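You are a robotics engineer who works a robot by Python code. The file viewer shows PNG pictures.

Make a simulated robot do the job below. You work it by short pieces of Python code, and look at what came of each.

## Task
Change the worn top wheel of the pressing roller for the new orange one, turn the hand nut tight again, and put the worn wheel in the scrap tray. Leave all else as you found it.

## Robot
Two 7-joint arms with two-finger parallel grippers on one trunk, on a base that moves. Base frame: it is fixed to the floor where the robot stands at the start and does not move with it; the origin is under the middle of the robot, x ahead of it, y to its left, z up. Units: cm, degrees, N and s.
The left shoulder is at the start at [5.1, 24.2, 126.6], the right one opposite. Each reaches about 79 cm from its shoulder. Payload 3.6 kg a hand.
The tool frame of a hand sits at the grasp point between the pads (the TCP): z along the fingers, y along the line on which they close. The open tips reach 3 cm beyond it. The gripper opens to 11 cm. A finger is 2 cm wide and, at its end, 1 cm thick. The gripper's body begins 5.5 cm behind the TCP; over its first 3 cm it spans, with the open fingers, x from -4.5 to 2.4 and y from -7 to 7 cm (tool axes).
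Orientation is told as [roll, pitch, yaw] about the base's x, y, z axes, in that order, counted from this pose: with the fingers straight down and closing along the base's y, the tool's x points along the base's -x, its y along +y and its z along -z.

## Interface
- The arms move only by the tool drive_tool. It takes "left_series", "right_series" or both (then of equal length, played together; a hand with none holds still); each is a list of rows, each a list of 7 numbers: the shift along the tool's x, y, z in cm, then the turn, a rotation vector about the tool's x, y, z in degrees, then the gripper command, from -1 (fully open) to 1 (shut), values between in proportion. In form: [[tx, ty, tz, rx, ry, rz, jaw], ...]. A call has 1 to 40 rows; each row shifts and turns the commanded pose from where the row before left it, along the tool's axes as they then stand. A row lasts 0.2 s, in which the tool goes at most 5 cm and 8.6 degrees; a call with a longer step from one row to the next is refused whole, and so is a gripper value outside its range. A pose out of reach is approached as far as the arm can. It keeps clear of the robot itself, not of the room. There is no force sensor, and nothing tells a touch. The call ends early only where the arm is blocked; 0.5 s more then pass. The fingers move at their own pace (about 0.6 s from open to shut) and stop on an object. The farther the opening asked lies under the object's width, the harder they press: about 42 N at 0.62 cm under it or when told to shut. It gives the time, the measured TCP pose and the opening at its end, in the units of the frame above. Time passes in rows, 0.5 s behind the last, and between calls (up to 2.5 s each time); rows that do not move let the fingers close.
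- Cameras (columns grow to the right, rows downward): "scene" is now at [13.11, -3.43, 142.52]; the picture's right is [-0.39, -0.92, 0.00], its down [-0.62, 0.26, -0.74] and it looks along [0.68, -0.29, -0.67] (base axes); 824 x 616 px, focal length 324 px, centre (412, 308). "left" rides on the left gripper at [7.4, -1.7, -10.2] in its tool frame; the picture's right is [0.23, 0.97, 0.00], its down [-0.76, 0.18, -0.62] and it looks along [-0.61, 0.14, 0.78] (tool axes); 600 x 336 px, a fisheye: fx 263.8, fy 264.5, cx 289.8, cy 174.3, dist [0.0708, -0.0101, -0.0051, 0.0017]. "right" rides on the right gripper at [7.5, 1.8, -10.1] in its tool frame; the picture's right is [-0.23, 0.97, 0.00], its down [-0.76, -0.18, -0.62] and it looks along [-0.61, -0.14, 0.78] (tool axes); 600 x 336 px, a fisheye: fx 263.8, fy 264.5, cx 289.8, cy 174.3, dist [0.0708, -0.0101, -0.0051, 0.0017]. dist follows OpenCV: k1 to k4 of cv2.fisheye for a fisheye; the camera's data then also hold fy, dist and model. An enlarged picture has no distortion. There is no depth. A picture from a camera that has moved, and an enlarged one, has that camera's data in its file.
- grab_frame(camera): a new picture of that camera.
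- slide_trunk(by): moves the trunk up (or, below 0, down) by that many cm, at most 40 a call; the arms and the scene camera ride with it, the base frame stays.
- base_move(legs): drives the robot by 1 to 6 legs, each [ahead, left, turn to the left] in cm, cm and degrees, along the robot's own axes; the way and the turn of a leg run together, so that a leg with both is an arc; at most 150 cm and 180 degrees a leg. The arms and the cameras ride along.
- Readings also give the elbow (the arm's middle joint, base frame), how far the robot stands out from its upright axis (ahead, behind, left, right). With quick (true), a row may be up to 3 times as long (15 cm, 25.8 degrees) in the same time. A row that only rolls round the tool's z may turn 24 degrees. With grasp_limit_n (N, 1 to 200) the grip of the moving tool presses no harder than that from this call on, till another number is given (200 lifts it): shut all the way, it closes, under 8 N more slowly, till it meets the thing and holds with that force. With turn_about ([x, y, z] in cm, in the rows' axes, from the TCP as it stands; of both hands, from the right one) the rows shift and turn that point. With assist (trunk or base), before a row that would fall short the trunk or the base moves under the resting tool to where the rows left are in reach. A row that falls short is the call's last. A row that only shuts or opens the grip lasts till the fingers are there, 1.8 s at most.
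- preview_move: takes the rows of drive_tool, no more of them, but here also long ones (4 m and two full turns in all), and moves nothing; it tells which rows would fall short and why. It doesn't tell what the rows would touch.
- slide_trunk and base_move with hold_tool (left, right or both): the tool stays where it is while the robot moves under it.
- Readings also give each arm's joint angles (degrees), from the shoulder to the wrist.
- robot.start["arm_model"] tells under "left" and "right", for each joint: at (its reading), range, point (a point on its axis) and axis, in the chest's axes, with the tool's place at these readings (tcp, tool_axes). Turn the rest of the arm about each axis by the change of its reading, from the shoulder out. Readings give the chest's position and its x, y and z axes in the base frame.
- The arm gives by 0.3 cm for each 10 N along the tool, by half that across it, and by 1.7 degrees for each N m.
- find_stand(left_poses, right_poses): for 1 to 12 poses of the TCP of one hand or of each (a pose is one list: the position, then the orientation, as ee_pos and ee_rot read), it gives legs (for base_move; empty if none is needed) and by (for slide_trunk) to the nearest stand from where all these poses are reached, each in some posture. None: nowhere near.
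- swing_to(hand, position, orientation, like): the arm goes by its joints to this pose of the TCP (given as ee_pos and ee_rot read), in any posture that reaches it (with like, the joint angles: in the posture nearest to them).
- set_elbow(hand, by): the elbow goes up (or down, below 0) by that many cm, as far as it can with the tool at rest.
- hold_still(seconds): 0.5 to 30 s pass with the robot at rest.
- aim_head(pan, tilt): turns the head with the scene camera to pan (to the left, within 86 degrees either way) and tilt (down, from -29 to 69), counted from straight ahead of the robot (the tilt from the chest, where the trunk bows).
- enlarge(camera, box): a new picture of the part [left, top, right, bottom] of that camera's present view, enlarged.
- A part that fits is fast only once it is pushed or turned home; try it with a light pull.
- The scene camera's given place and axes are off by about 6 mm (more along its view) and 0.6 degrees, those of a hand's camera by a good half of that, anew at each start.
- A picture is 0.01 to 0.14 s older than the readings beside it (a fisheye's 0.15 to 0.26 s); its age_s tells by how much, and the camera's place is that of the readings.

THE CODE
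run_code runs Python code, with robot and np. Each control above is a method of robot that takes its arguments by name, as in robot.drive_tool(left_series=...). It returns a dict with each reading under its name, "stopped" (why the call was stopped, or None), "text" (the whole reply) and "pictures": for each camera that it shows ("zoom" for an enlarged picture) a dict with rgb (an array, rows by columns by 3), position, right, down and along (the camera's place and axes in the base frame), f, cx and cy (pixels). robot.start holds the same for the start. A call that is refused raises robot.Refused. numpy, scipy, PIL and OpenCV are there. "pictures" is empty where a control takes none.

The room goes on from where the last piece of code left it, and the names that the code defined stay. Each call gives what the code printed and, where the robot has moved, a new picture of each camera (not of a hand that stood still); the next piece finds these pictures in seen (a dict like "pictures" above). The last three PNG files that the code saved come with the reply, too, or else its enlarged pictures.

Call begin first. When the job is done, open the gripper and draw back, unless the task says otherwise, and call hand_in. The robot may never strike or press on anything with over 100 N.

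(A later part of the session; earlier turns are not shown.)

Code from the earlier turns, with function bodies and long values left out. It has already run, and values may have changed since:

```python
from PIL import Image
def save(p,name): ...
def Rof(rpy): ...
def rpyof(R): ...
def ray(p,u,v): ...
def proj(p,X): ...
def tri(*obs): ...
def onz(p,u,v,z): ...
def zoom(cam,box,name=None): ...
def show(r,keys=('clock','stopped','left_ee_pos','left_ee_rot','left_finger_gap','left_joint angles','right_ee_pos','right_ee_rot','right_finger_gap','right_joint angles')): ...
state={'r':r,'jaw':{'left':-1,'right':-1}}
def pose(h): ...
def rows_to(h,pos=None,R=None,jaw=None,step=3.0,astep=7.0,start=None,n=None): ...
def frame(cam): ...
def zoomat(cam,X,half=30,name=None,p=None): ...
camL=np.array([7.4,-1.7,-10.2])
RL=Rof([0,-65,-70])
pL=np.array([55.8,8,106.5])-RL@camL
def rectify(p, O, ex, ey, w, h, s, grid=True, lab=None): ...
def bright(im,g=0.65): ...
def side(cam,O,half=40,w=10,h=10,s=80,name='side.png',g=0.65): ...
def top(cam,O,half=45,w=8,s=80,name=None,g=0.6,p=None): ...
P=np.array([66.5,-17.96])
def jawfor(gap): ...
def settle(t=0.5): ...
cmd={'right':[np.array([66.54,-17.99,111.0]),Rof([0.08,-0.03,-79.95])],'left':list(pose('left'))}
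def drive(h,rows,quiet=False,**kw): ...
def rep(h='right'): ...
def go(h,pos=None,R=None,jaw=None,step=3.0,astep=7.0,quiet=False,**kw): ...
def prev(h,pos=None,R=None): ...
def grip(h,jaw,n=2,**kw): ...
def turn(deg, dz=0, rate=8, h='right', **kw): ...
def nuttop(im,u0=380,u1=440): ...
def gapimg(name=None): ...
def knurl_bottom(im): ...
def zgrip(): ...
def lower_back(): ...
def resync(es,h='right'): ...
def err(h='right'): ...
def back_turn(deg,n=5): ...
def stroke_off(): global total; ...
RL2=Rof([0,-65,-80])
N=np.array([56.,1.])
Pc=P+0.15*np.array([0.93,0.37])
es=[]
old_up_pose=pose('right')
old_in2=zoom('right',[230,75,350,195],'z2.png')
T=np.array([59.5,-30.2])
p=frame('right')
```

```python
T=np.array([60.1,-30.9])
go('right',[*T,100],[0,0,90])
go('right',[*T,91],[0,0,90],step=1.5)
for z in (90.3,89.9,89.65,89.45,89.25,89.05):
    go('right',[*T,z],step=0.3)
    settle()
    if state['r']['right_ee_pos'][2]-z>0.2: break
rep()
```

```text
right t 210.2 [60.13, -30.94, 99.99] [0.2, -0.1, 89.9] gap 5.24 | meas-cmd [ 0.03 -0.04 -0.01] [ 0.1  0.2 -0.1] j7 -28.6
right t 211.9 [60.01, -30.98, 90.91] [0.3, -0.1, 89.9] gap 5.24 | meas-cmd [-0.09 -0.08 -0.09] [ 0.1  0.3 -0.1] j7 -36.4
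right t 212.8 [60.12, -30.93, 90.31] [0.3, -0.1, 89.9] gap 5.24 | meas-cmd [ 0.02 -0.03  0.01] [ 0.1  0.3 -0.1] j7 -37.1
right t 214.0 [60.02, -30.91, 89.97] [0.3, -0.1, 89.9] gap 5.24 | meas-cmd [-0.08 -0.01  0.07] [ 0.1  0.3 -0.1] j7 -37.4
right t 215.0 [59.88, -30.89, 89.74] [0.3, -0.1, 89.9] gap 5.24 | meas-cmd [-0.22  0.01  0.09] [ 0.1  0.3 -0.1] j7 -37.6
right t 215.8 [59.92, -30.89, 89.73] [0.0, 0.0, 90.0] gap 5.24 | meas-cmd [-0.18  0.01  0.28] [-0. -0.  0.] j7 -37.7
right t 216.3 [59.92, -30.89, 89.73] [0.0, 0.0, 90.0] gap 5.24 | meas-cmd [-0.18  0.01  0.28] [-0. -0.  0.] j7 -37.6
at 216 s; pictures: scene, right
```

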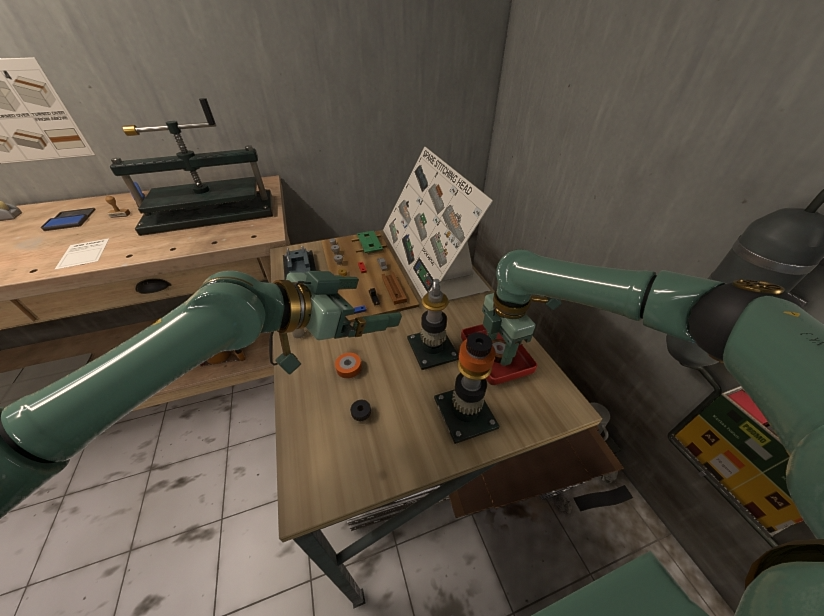

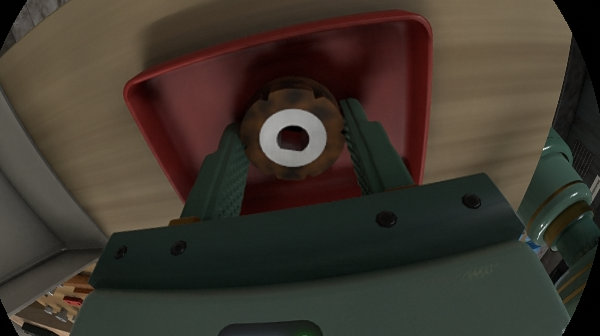

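```python
grip('right',jawfor(5.8),n=2,quiet=True)
grip('right',jawfor(7.0),n=2)
es=[]
for z in (92,100,114):
    go('right',[*T,z],step=1.5 if z<95 else 3); es.append(err())
resync(es)
save(frame('right'),'z1.png')
go('left',pL+[-6,18,3],RL)
go('left',[53,21,108],RL2)
W=np.array([67.69,0.99])
RL3=Rof([0,-65,-55]); pL3=np.array([48,29,92.0])-RL3@camL; print(pL3); prev('left',pL3,RL3)
go('right',[*P,114],[0,0,30])
go('right',[*W,114],[0,0,-43.8])
prev('right',[*W,89.2],[0,0,-43.8])
```

```text
right t 217.9 [59.95, -30.95, 89.56] [0.1, 0.0, 90.0] gap 6.95 | meas-cmd [-0.15 -0.05  0.11] [0.  0.1 0. ] j7 -37.6
right t 218.7 [59.88, -30.99, 92.03] [0.0, 0.0, 89.9] gap 6.95 | meas-cmd [-0.22 -0.09  0.03] [ 0.   0.  -0.1] j7 -35.1
right t 219.8 [60.08, -30.88, 99.89] [0.1, 0.0, 90.0] gap 6.95 | meas-cmd [-0.02  0.02 -0.11] [0.  0.1 0. ] j7 -28.1
right t 221.3 [60.09, -30.82, 114.06] [0.1, 0.0, 90.0] gap 6.95 | meas-cmd [-0.01  0.08  0.06] [0.  0.1 0. ] j7 -15.5
resync [-0.08  0.   -0.01] [ 0.    0.07 -0.03]
left t 223.1 [55.6, 15.03, 111.84] [0.5, -65.0, -70.1] gap 11.01 | meas-cmd [-0.03  0.07 -0.06] [ 0.1 -0.2  0.4] j7 -10.4
left t 224.1 [52.97, 21.06, 108.02] [0.7, -64.9, -80.4] gap 11.01 | meas-cmd [-0.03  0.06  0.02] [ 0.1 -0.3  0.2] j7 -43.0
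[56.48868243 19.84076466 94.39597135]
every row is in reach
right t 226.5 [66.45, -18.01, 114.13] [-0.3, 0.0, 29.9] gap 6.95 | meas-cmd [-0.05 -0.05  0.13] [-0.3 -0.1 -0.1] j7 44.4
right t 229.7 [67.53, 0.93, 114.01] [0.1, 0.2, -43.9] gap 6.95 | meas-cmd [-0.16 -0.06  0.01] [ 0.2  0.1 -0.1] j7 119.5
every row is in reach
at 230 s; pictures: scene, right, left, z1.png
```

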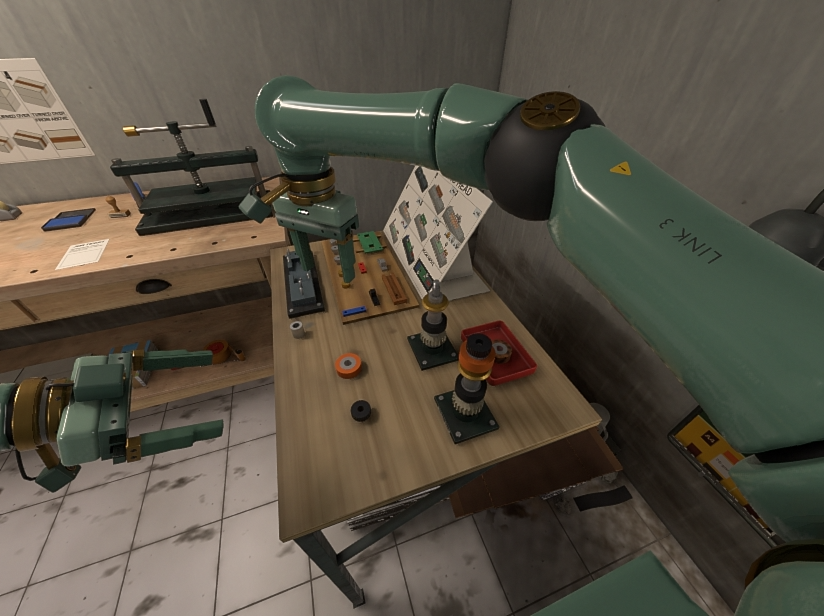

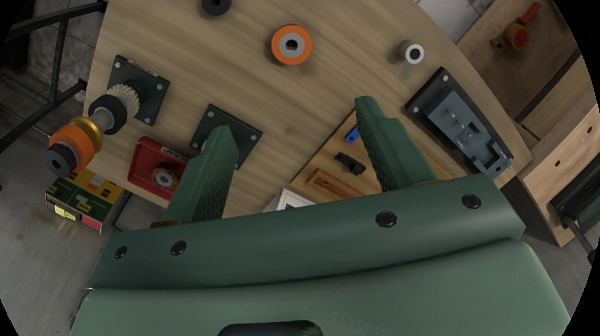

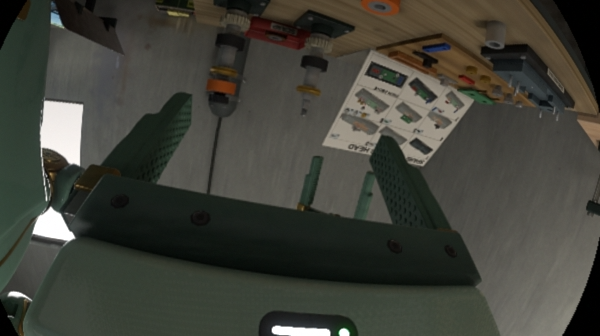

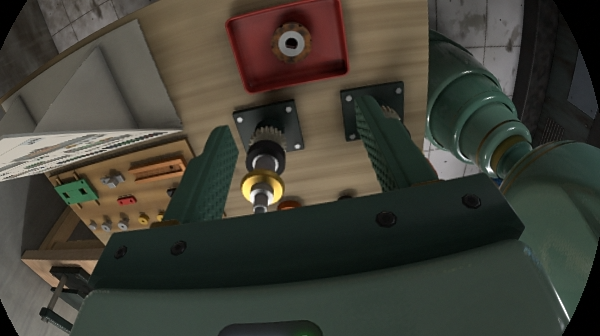

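```python
go('right',[*W,97],[0,0,-43.8],jaw=jawfor(7.5)); print(state['r']['right_elbow'])
go('right',[*W,92.5],step=1.5); print(state['r']['right_elbow'])
settle()
def tool_view(p,pose_,zt=1.3,w=7,s=100,name=None,g=0.7):
    # rectify on the plane z_tool=zt using the nominal camera mount (pose noise cancels)
    q=dict(p); pos,R=pose_
    O=pos+R@np.array([0,0,zt])
    im=bright(rectify(p,O,R[:,1],R[:,0],w,w,s),g)
    if name: Image.fromarray(im).save(name)
    return im
im_old=tool_view(old_in2,old_up_pose,name='z1.png')
pn=zoom('right',[230,55,350,175]); ps=pose('right')
im_new=tool_view(pn,ps,zt=1.3+(92.5-89.25),name='z2.png')
```

```text
right t 231.3 [67.58, 0.95, 97.02] [0.0, 0.3, -43.9] gap 7.46 | meas-cmd [-0.11 -0.04  0.02] [ 0.2  0.2 -0.1] j7 111.7
[45.16, -15.37, 123.51]
right t 232.6 [67.7, 1.16, 92.46] [0.1, 0.2, -43.9] gap 7.46 | meas-cmd [ 0.01  0.17 -0.04] [ 0.2  0.1 -0.1] j7 107.2
[44.78, -14.12, 120.81]
at 233 s; pictures: scene, right, z1.png, z2.png
```

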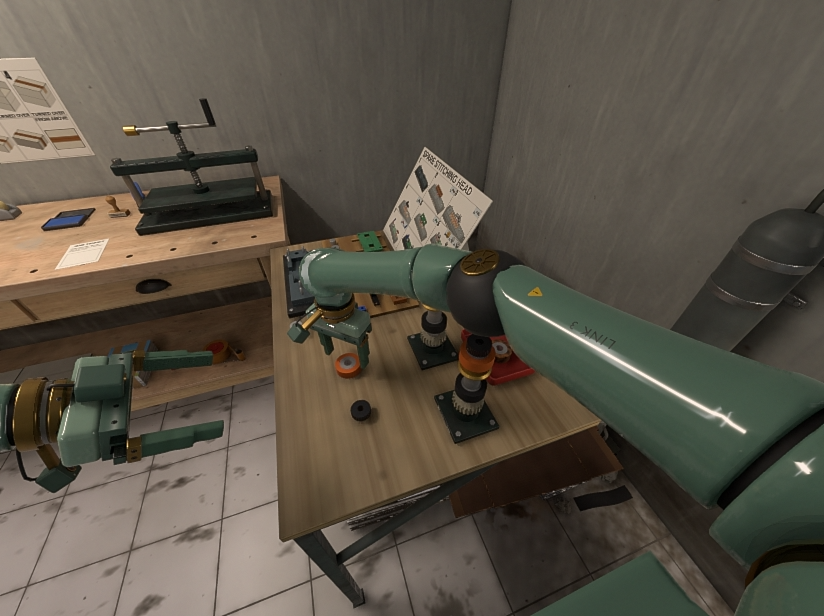

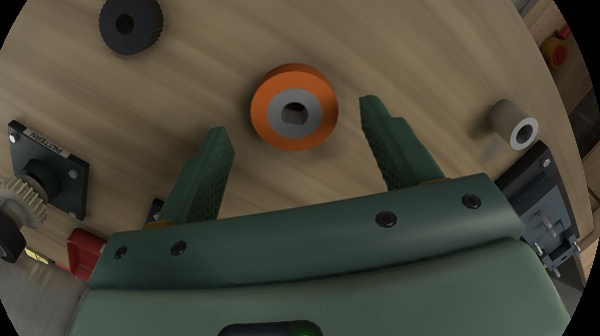

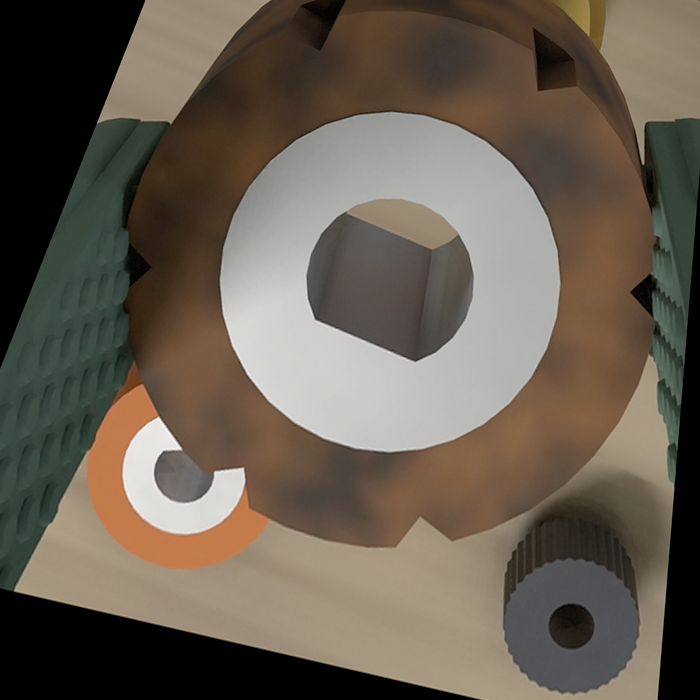

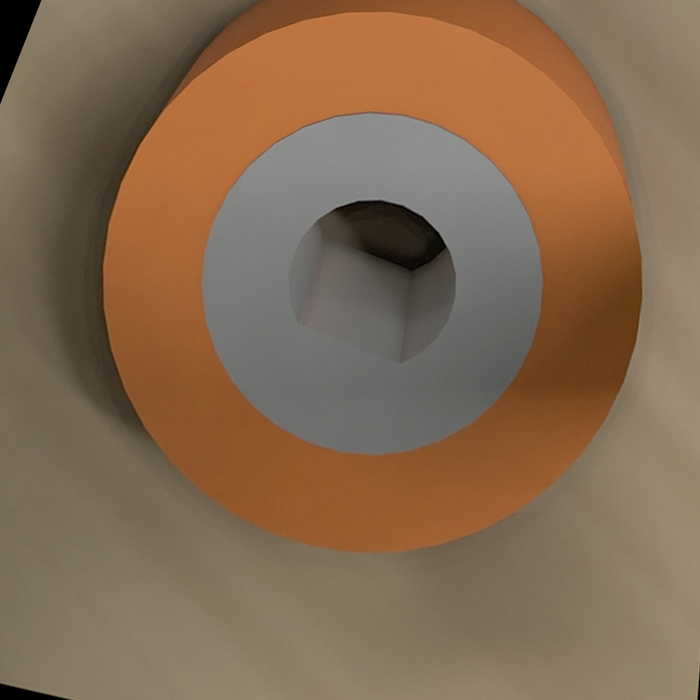

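```python
W2=W+(-0.18*cmd['right'][1][:,1])[:2]
go('right',[*W2,89.3],[0,0,-43.2],step=0.8); print(state['r']['right_elbow'])
settle()
pn=zoom('right',[230,75,350,195]); ps=pose('right')
im_new=tool_view(pn,ps,name='z2.png')
```

```text
right t 234.4 [67.52, 0.74, 89.32] [0.0, 0.2, -43.4] gap 7.46 | meas-cmd [-0.05 -0.12  0.02] [ 0.1  0.1 -0.2] j7 102.2
[43.77, -12.56, 118.19]
at 235 s; pictures: scene, right, z2.png
```

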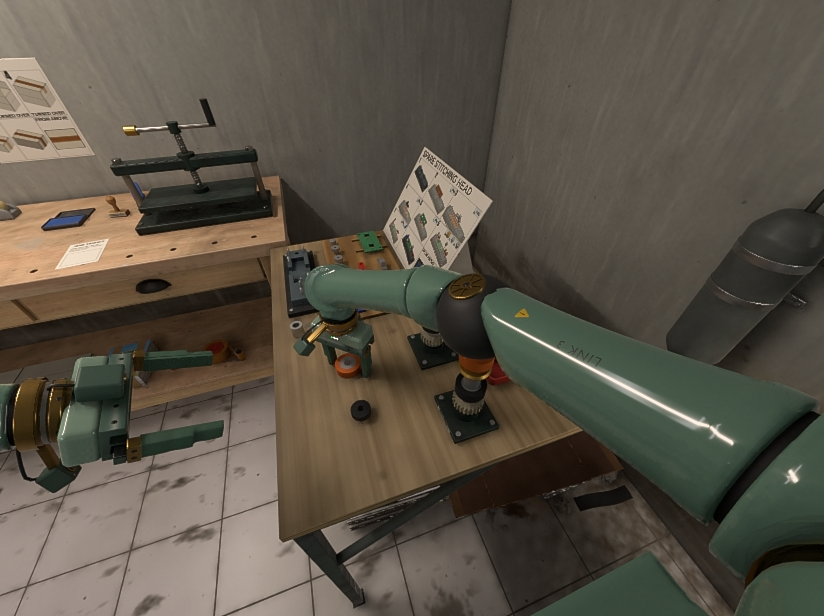

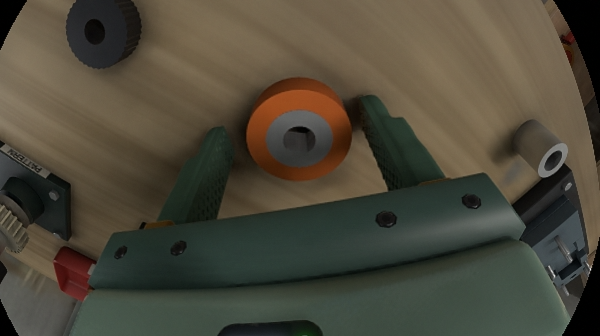

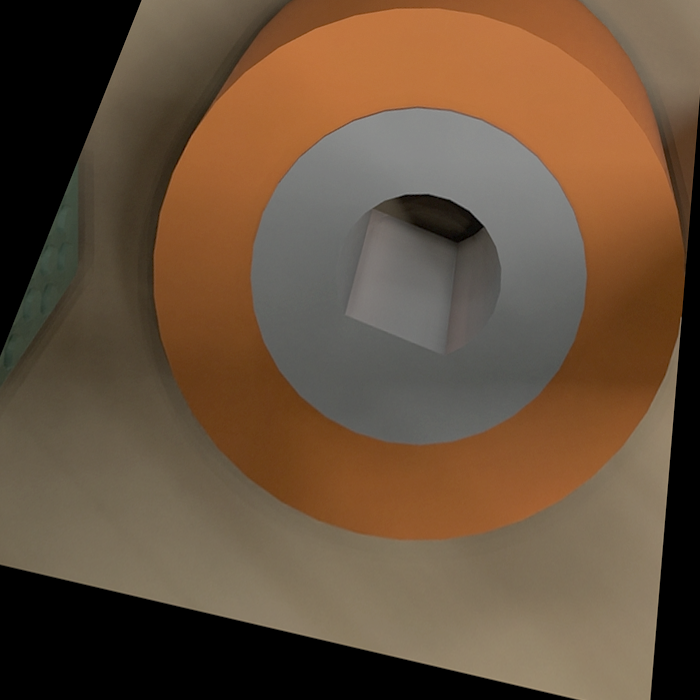

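```python
drive('right',[[0.0,0.24,0.1,0,0,0,state['jaw']['right']]])
settle()
pn=zoom('right',[230,75,350,195]); ps=pose('right')
im_new=tool_view(pn,ps,name='z1.png')
grip('right',jawfor(5.9),n=2,quiet=True)
grip('right',1,n=3); settle()
drive('right',[[0,0,-0.5,0,0,0,1]]*4); settle()
pn=zoom('right',[230,75,350,195]); ps=pose('right')
im_new=tool_view(pn,ps,name='z2.png')
```

```text
right t 235.5 [67.69, 0.96, 89.09] [-0.1, 0.2, -43.4] gap 7.46 | meas-cmd [-0.04 -0.08 -0.11] [ 0.1  0.2 -0.2] j7 100.5
right t 238.3 [67.82, 0.98, 89.17] [-0.1, 0.2, -43.2] gap 5.23 | meas-cmd [ 0.09 -0.06 -0.03] [0.1 0.2 0. ] j7 100.1
right t 240.2 [67.74, 0.93, 91.18] [0.1, 0.0, -43.1] gap 5.23 | meas-cmd [ 0.01 -0.11 -0.02] [ 0.1 -0.1  0.1] j7 104.4
at 241 s; pictures: scene, right, z1.png, z2.png
```

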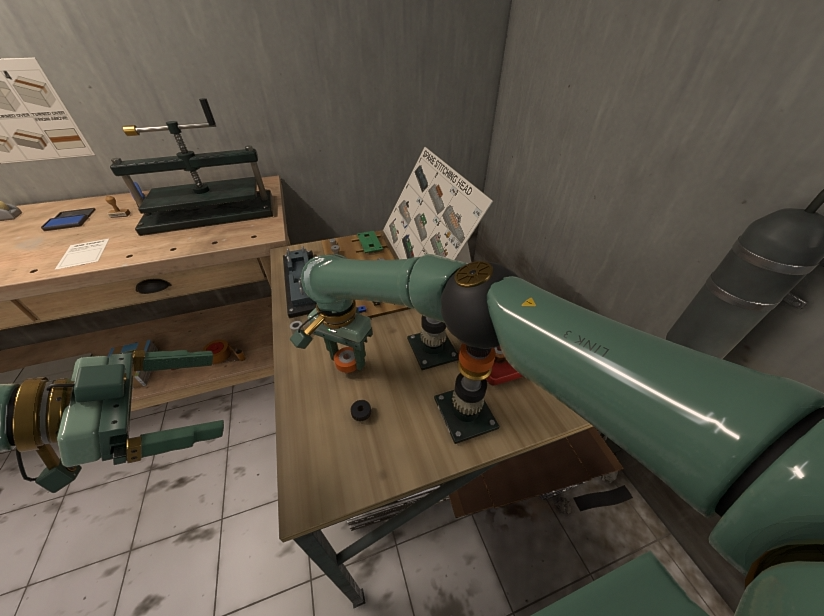

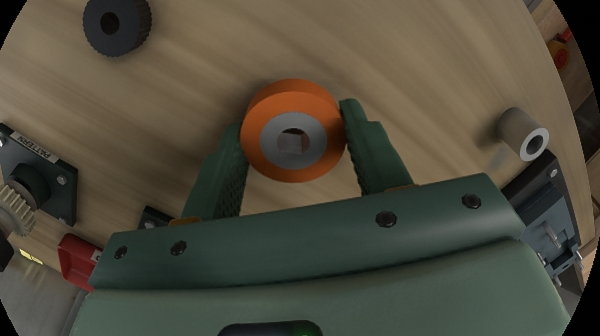

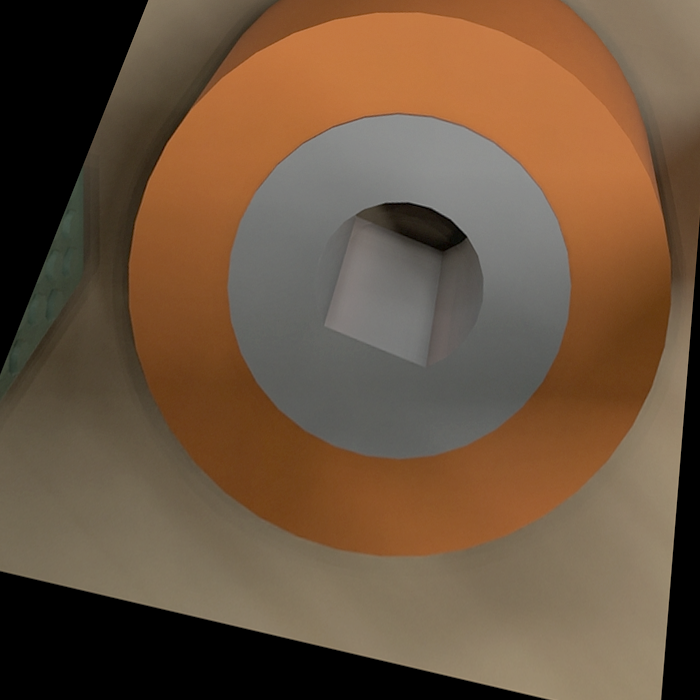

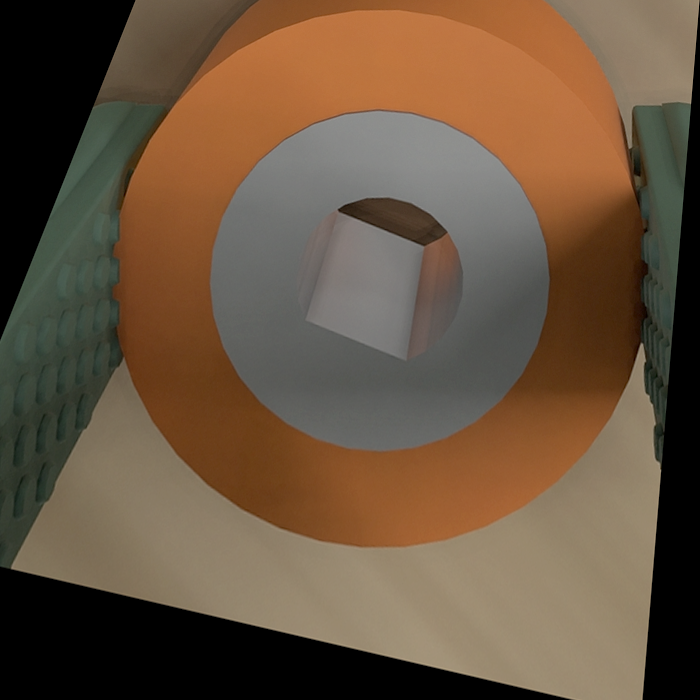

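```python
es=[]
go('right',[*W,114],[0,0,-43.2]); es.append(err())
go('right',[*Pc,114],[0,0,30]); es.append(err())
go('right',[*Pc,112],[0,0,112],astep=8); es.append(err())
go('left',[55,18,110],RL)
go('left',pL,RL)
go('right',[*Pc,109.55],[0,0,112],step=1); es.append(err())
settle()
def inhand(name=None):
    p=zoom('right',[230,75,350,195]); q=dict(old_in2); q['rgb']=p['rgb']
    return tool_view(q,old_up_pose,name=name)
im_new=inhand('z1.png')
s=side('left',[*P,105],half=60,name='z2.png')
print(old_up_pose[0],pose('right')[0])
```

```text
right t 242.7 [67.84, 1.0, 113.84] [0.0, 0.0, -43.1] gap 5.23 | meas-cmd [ 0.15  0.01 -0.16] [-0.  -0.   0.1] j7 119.8
right t 246.0 [66.55, -17.93, 114.06] [-0.1, 0.0, 29.9] gap 5.23 | meas-cmd [-0.09 -0.03  0.06] [-0.1 -0.  -0.1] j7 45.5
right t 248.7 [66.59, -17.95, 112.05] [0.0, 0.2, 111.9] gap 5.23 | meas-cmd [-0.05 -0.05  0.05] [-0.2 -0.1 -0.1] j7 -30.1
left t 249.5 [55.01, 18.12, 109.9] [0.8, -64.9, -70.7] gap 11.01 | meas-cmd [ 0.01  0.12 -0.1 ] [ 0.2 -0.3  0. ] j7 -21.5
left t 251.6 [61.56, -2.85, 108.88] [1.0, -65.0, -70.8] gap 11.01 | meas-cmd [-0.07  0.19 -0.02] [ 0.1 -0.4  0.1] j7 2.9
right t 252.6 [66.55, -17.95, 109.54] [-0.1, 0.3, 111.8] gap 5.23 | meas-cmd [-0.09 -0.05 -0.01] [-0.2 -0.2 -0.2] j7 -31.8
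[ 66.52 -17.93 109.46] [ 66.55 -17.94 109.56]
at 253 s; pictures: scene, right, left, z1.png, z2.png
```

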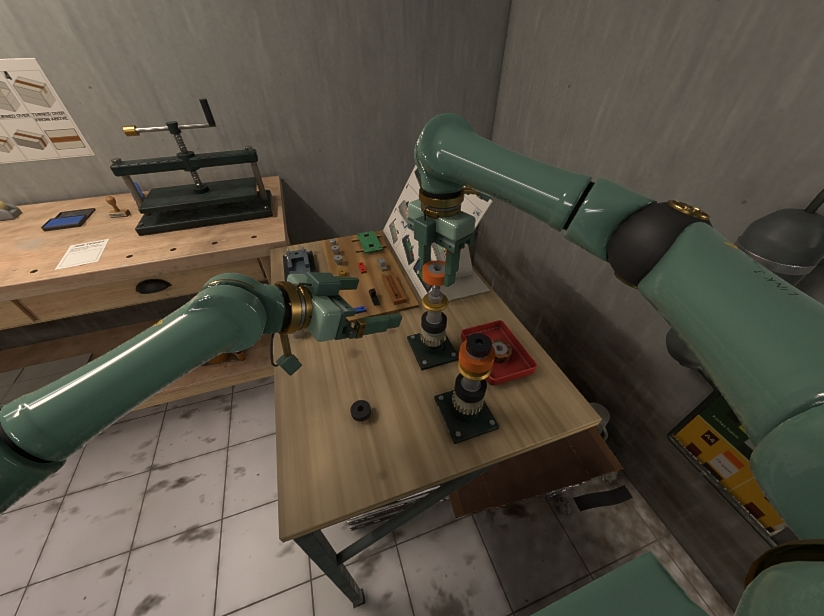

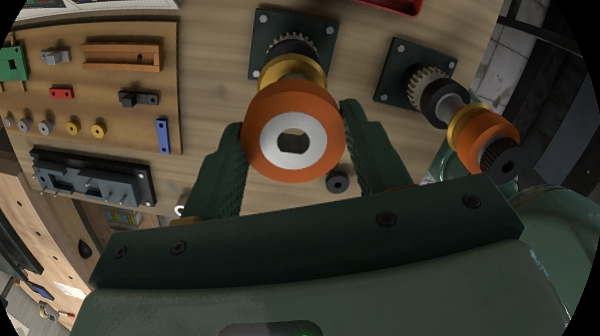

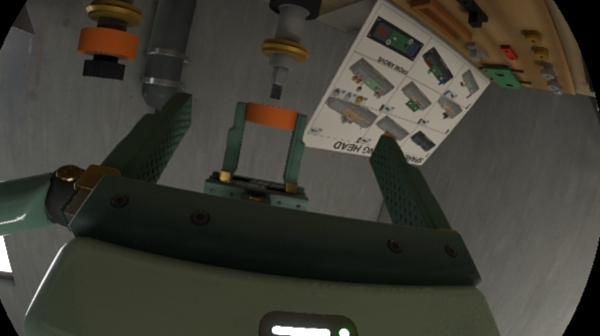

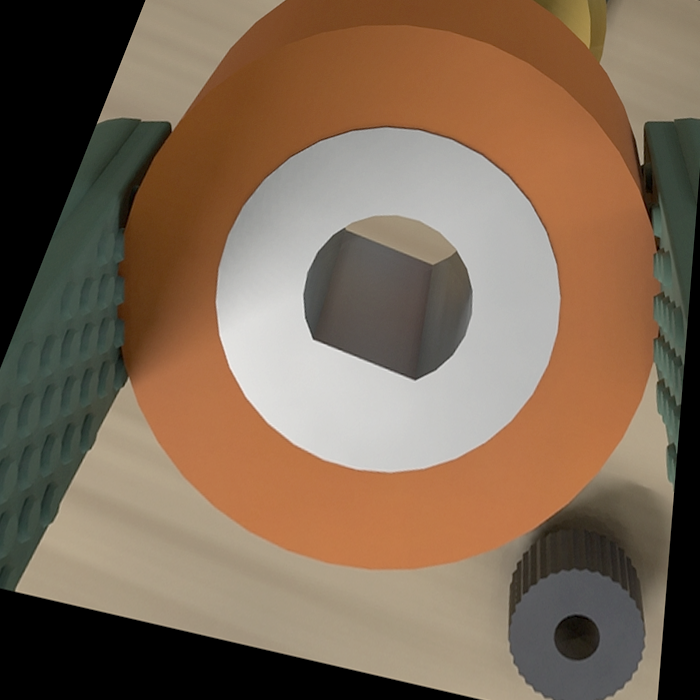

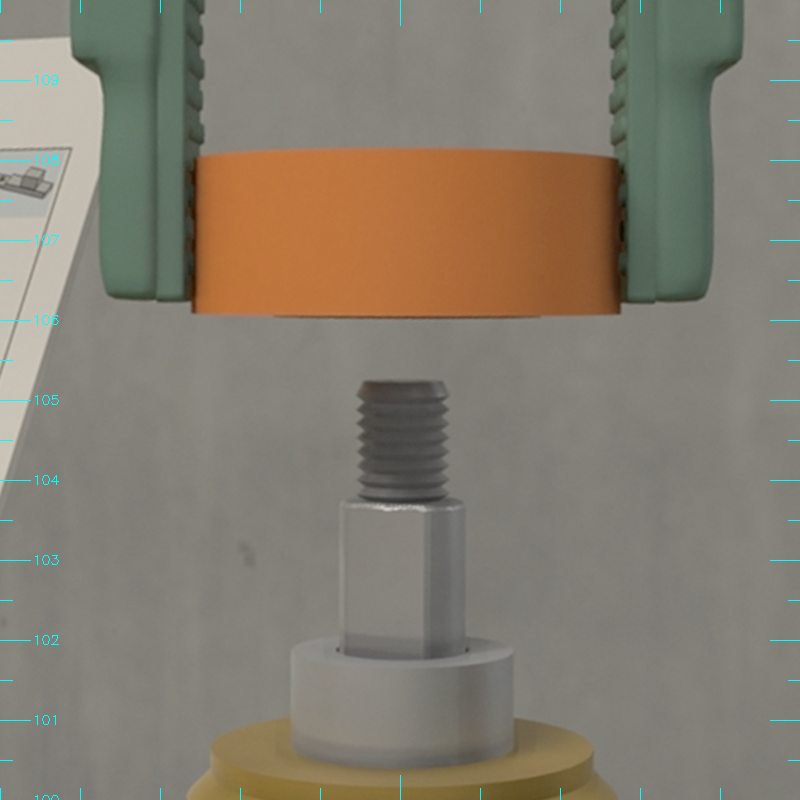

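```python
Pw=Pc+0.04*np.array([0.93,0.37])+0.10*cmd['right'][1][:2,0]
go('right',[*Pw,109.2],[0,0,112.3],step=0.5)
go('right',[*Pw,107.6],step=0.3)
settle(); rep()
im=inhand('z1.png')
s=side('left',[*P,105],half=60,name='z2.png')
```

```text
right t 253.7 [66.7, -18.15, 109.23] [0.0, 0.3, 112.3] gap 5.23 | meas-cmd [-0.01 -0.17  0.03] [-0.3 -0.1  0. ] j7 -32.8
right t 255.3 [66.72, -18.07, 107.61] [0.0, 0.2, 112.3] gap 5.23 | meas-cmd [ 0.01 -0.09  0.01] [-0.2 -0.1  0. ] j7 -34.1
right t 255.8 [66.73, -18.07, 107.61] [0.0, 0.2, 112.3] gap 5.23 | meas-cmd [ 0.02 -0.09  0.01] [-0.2 -0.1  0. ] j7 -34.1
at 256 s; pictures: scene, right, z1.png, z2.png
```

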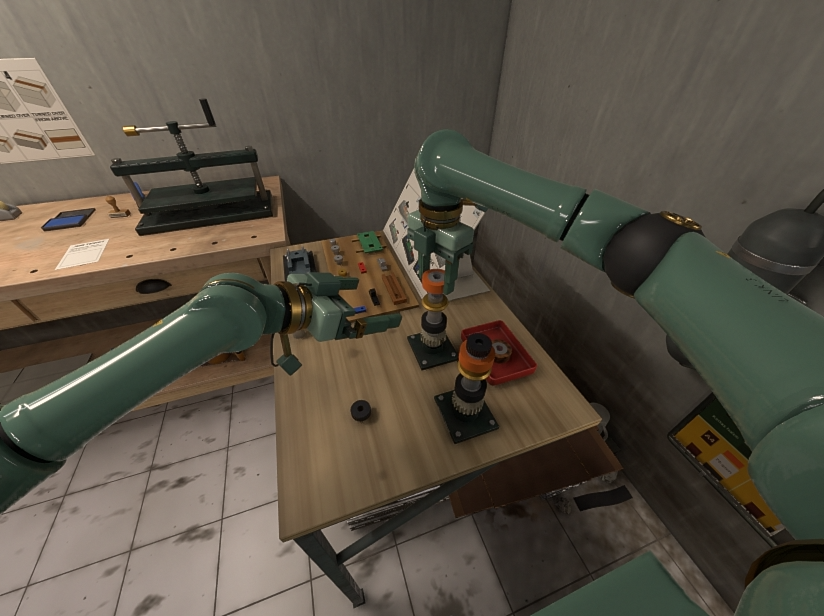

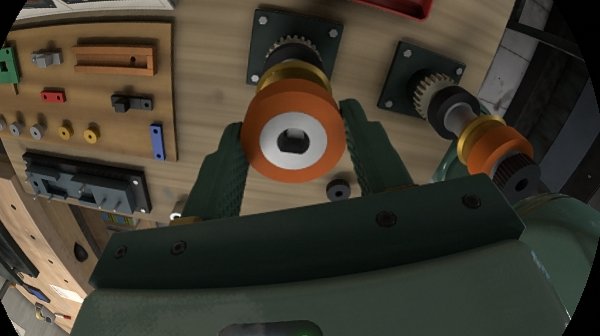

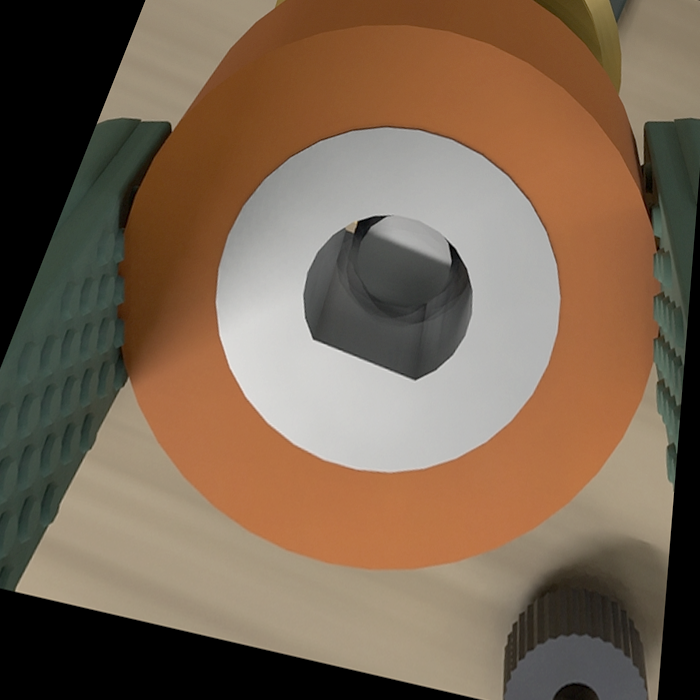

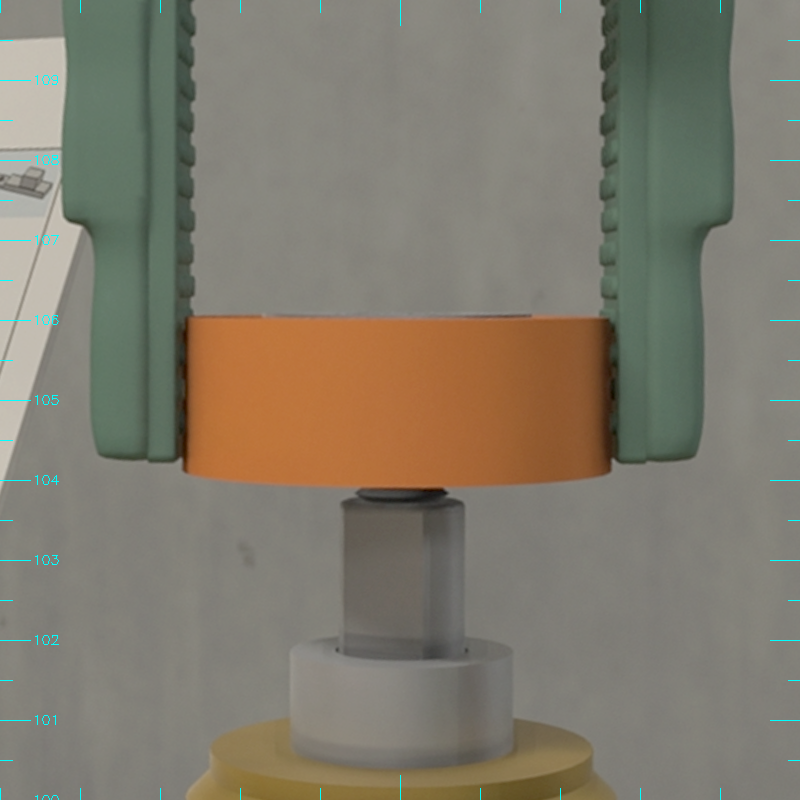

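```python
drive('right',[[-0.08,0.06,0,0,0,0,1]]); settle()
for k in range(3):
    drive('right',[[0,0,0.1,0,0,0,1]]*3); 
    if err()[0][2]>0.25: print('hang');break
settle()
im=inhand('z1.png')
s=side('left',[*P,105],half=60,name='z2.png')
```

```text
right t 256.1 [66.72, -18.07, 107.61] [0.0, 0.3, 112.3] gap 5.23 | meas-cmd [ 0.09 -0.14  0.01] [-0.3 -0.1  0. ] j7 -34.0
right t 257.5 [66.71, -17.86, 107.36] [0.0, 0.2, 112.3] gap 5.23 | meas-cmd [0.08 0.07 0.06] [-0.2 -0.1  0. ] j7 -34.0
right t 258.2 [66.63, -17.96, 107.02] [0.0, 0.2, 112.3] gap 5.23 | meas-cmd [ 0.   -0.03  0.02] [-0.2 -0.1  0. ] j7 -34.2
right t 259.2 [66.61, -18.07, 106.71] [0.0, 0.3, 112.3] gap 5.23 | meas-cmd [-0.02 -0.14  0.01] [-0.3 -0.1  0. ] j7 -34.7
at 260 s; pictures: scene, right, z1.png, z2.png
```

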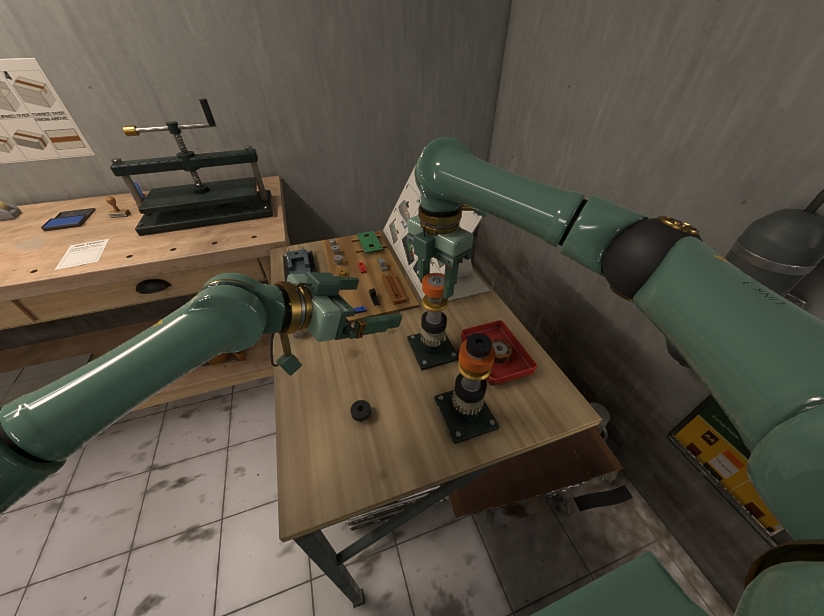

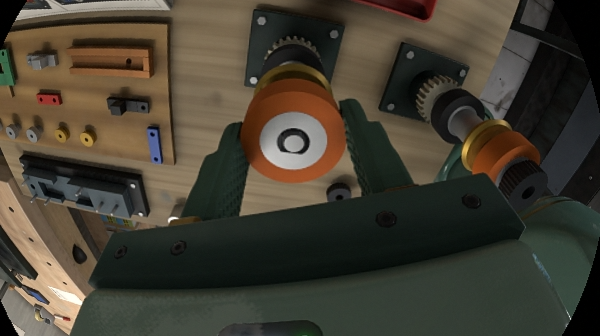

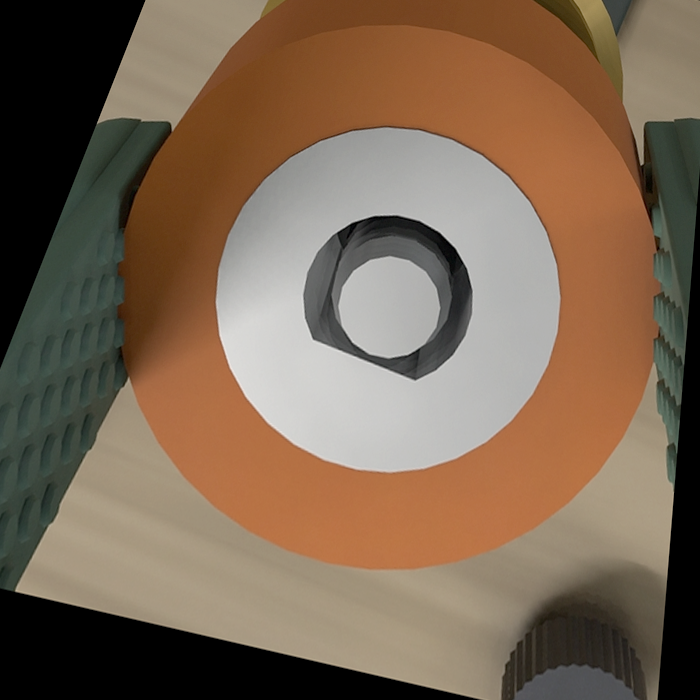

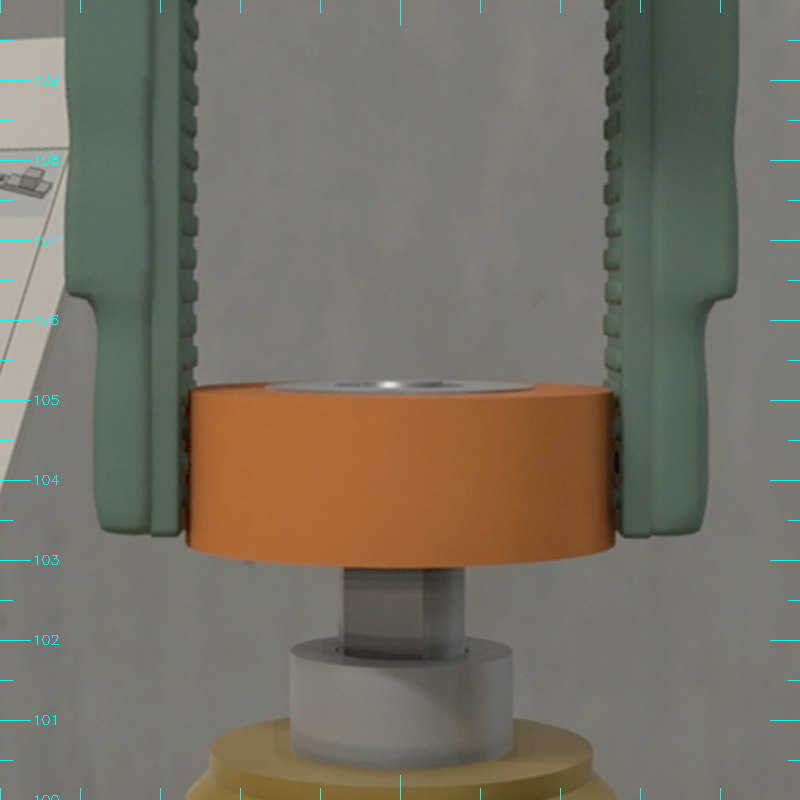

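```python
drive('right',[[0,0,0.15,0,0,0,1]]*7)
drive('right',[[0,0,0.1,0,0,0,1]]*5); settle(); rep()
s=side('left',[*P,104],half=60,name='z1.png')
```

```text
right t 261.4 [66.63, -17.9, 105.67] [-0.1, 0.3, 112.3] gap 5.23 | meas-cmd [0.   0.03 0.02] [-0.2 -0.2  0. ] j7 -35.4
right t 262.7 [66.54, -17.94, 105.4] [-0.2, 0.4, 112.3] gap 5.23 | meas-cmd [-0.09 -0.01  0.25] [-0.3 -0.3  0. ] j7 -35.7
right t 263.2 [66.54, -17.95, 105.4] [-0.2, 0.3, 112.3] gap 5.23 | meas-cmd [-0.09 -0.02  0.25] [-0.2 -0.3  0. ] j7 -35.8
at 263 s; pictures: scene, right, z1.png
```

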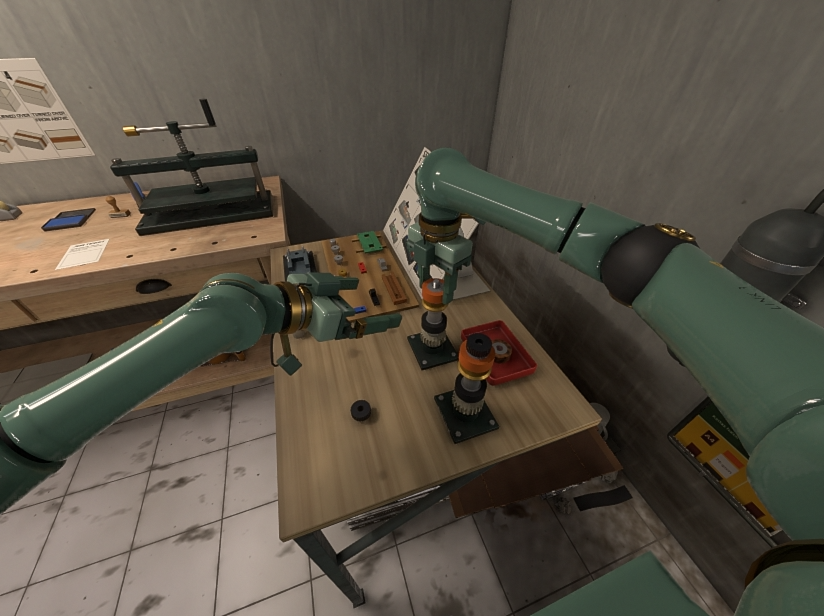

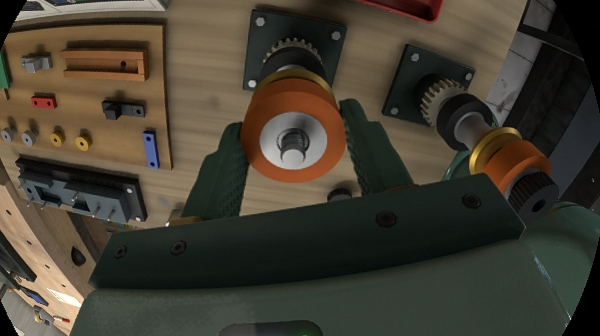

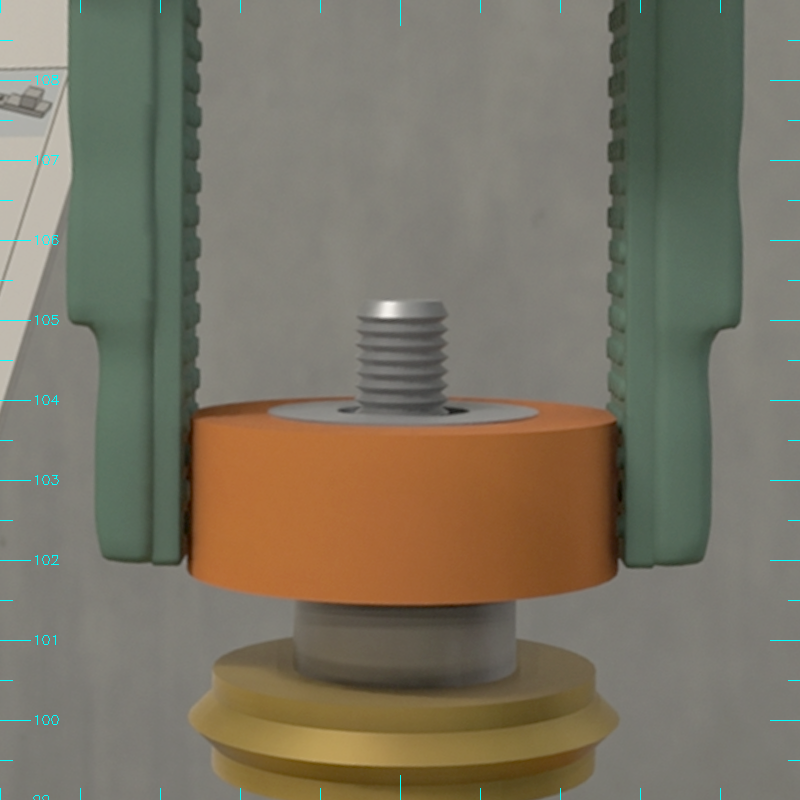

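```python
grip('right',jawfor(5.8),n=2,quiet=True)
grip('right',jawfor(7.0),n=2)
es=[]
for z in (108,114):
    go('right',[*Pc,z],step=1.2); es.append(err())
s=side('left',[*P,104],half=60,name='z1.png')
go('left',pL+[-6,18,3],RL)
go('left',[53,22,108],RL2)
go('right',[*Pc,114],[0,0,50]); es.append(err())
go('right',[*N,114],[0,0,0]); es.append(err())
resync(es)
N2=np.array([56.13,0.98])
go('right',[*N2,93],[0,0,0],jaw=jawfor(6))
go('right',[*N2,89.36],[0,0,0],step=0.8)
settle()
nz=zoom('right',[230,70,360,200],'z2.png')
```

```text
right t 264.5 [66.55, -17.93, 105.14] [0.2, -0.1, 112.3] gap 7.02 | meas-cmd [-0.08  0.   -0.01] [0.  0.2 0. ] j7 -36.1
right t 265.6 [66.63, -17.97, 108.06] [0.2, -0.2, 112.3] gap 7.02 | meas-cmd [-0.01 -0.07  0.06] [0.1 0.3 0. ] j7 -33.5
right t 267.2 [66.66, -17.95, 114.03] [0.2, -0.1, 112.3] gap 7.02 | meas-cmd [ 0.02 -0.05  0.03] [0.  0.2 0. ] j7 -29.2
left t 269.1 [55.44, 15.03, 111.68] [1.0, -65.0, -70.8] gap 11.01 | meas-cmd [-0.19  0.07 -0.22] [ 0.1 -0.4  0.1] j7 -10.9
left t 270.1 [52.99, 22.22, 108.01] [1.3, -65.1, -81.1] gap 11.01 | meas-cmd [-0.01  0.22  0.01] [-0.  -0.6  0.1] j7 -45.8
right t 272.3 [66.67, -17.95, 114.06] [-0.1, 0.2, 49.5] gap 7.02 | meas-cmd [ 0.03 -0.05  0.06] [-0.2  0.1 -0.5] j7 27.3
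right t 274.4 [56.03, 1.04, 113.89] [-0.2, 0.0, 0.0] gap 7.02 | meas-cmd [ 0.03  0.04 -0.11] [-0.2 -0.   0. ] j7 100.9
resync [ 0.02 -0.03  0.01] [-0.07  0.13 -0.12]
right t 276.4 [56.1, 0.93, 92.9] [-0.2, 0.1, 0.0] gap 6.05 | meas-cmd [-0.03 -0.05 -0.1 ] [-0.2  0.1  0. ] j7 94.8
right t 277.7 [56.2, 0.87, 89.31] [-0.2, 0.1, 0.0] gap 6.05 | meas-cmd [ 0.07 -0.11 -0.05] [-0.2  0.1  0. ] j7 92.4
at 278 s; pictures: scene, right, left, z1.png, z2.png
```

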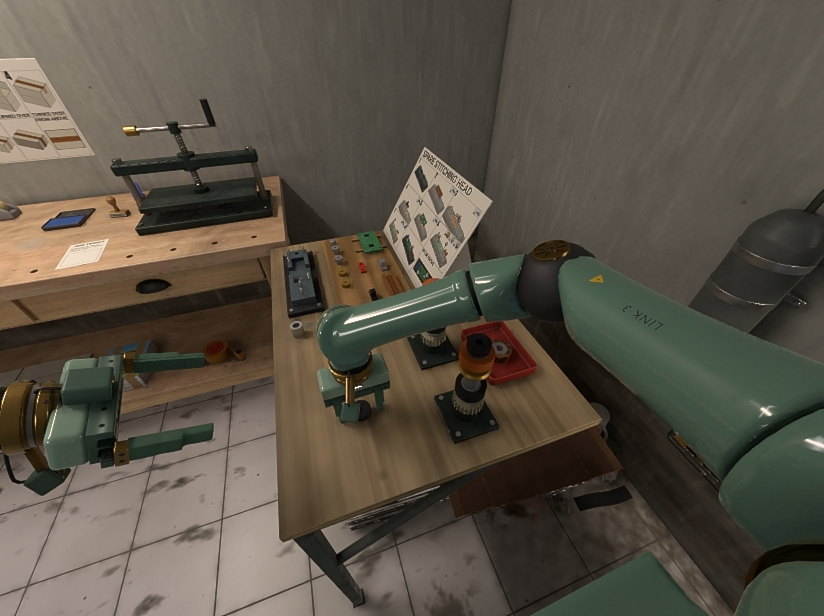

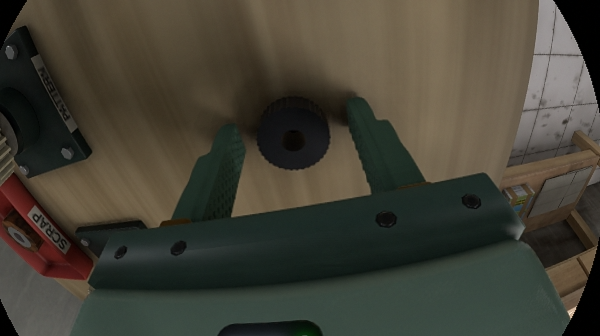

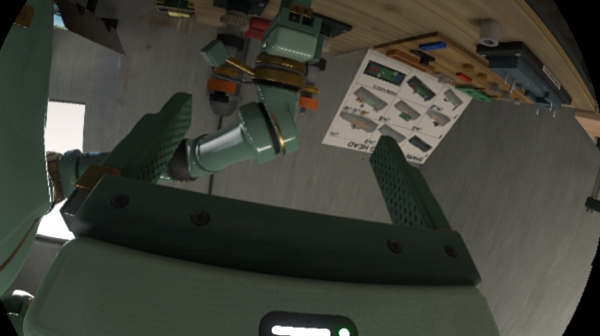

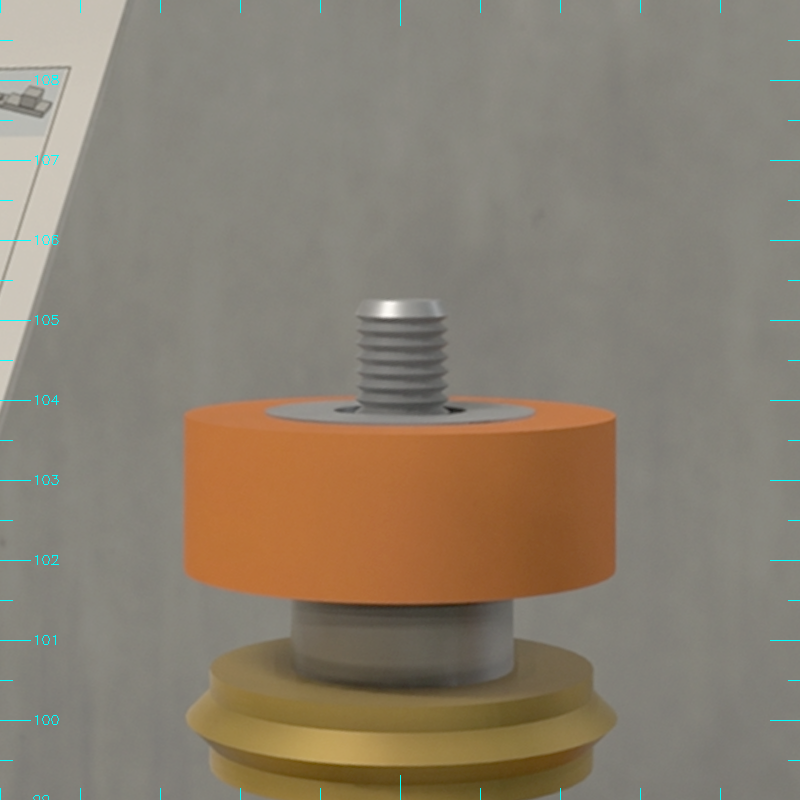

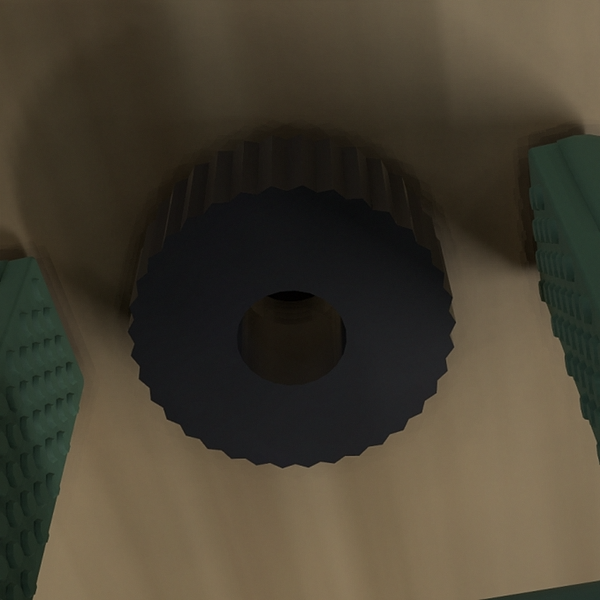

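```python
grip('right',jawfor(4.2),n=2,quiet=True)
grip('right',1,n=3); settle()
go('right',[*N2,92],step=0.8)
es=[]
go('right',[*N2,114]); es.append(err())
go('right',[*P,114],[0,0,22]); es.append(err())
go('left',[55,18,110],RL,quiet=True)
go('left',pL,RL,quiet=True)
go('right',[*P,109.8],[0,0,22],step=1); es.append(err()); settle()
a=side('left',[*P,105],half=60,name=None)
go('right',[*P,109.8],[0,0,112],astep=8); es.append(err()); settle()
b=side('left',[*P,105],half=60,name=None)
go('right',[*P,109.8],[0,0,202],astep=8); es.append(err()); settle()
c=side('left',[*P,105],half=60,name=None)
Image.fromarray(np.hstack([x[1][50:600,200:600] for x in (a,b,c)])).save('z1.png')
```

```text
right t 279.9 [56.15, 0.91, 89.33] [-0.2, 0.1, 0.0] gap 3.63 | meas-cmd [ 0.02 -0.07 -0.03] [-0.2  0.1  0. ] j7 92.4
right t 281.6 [56.05, 0.92, 92.04] [-0.1, 0.1, 0.0] gap 3.63 | meas-cmd [-0.08 -0.06  0.04] [-0.1  0.1  0. ] j7 94.3
right t 283.8 [56.11, 0.88, 113.94] [-0.1, 0.0, 0.0] gap 3.63 | meas-cmd [-0.02 -0.1  -0.06] [-0.1 -0.   0. ] j7 100.6
right t 285.9 [66.46, -18.03, 113.9] [-0.2, -0.3, 22.0] gap 3.63 | meas-cmd [-0.04 -0.07 -0.1 ] [-0.1 -0.4 -0. ] j7 52.0
right t 290.2 [66.54, -18.13, 109.81] [-0.1, -0.2, 22.0] gap 3.63 | meas-cmd [ 0.04 -0.17  0.01] [-0.  -0.2 -0. ] j7 49.8
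right t 293.6 [66.44, -18.0, 109.76] [-0.3, 0.0, 112.2] gap 3.63 | meas-cmd [-0.06 -0.04 -0.04] [ 0.1 -0.3  0.2] j7 -33.7
right t 296.9 [66.41, -18.0, 109.82] [-0.1, 0.2, -157.8] gap 3.63 | meas-cmd [-0.09 -0.04  0.02] [ 0.2 -0.1  0.2] j7 -116.6
at 297 s; pictures: scene, right, left, z1.png
```

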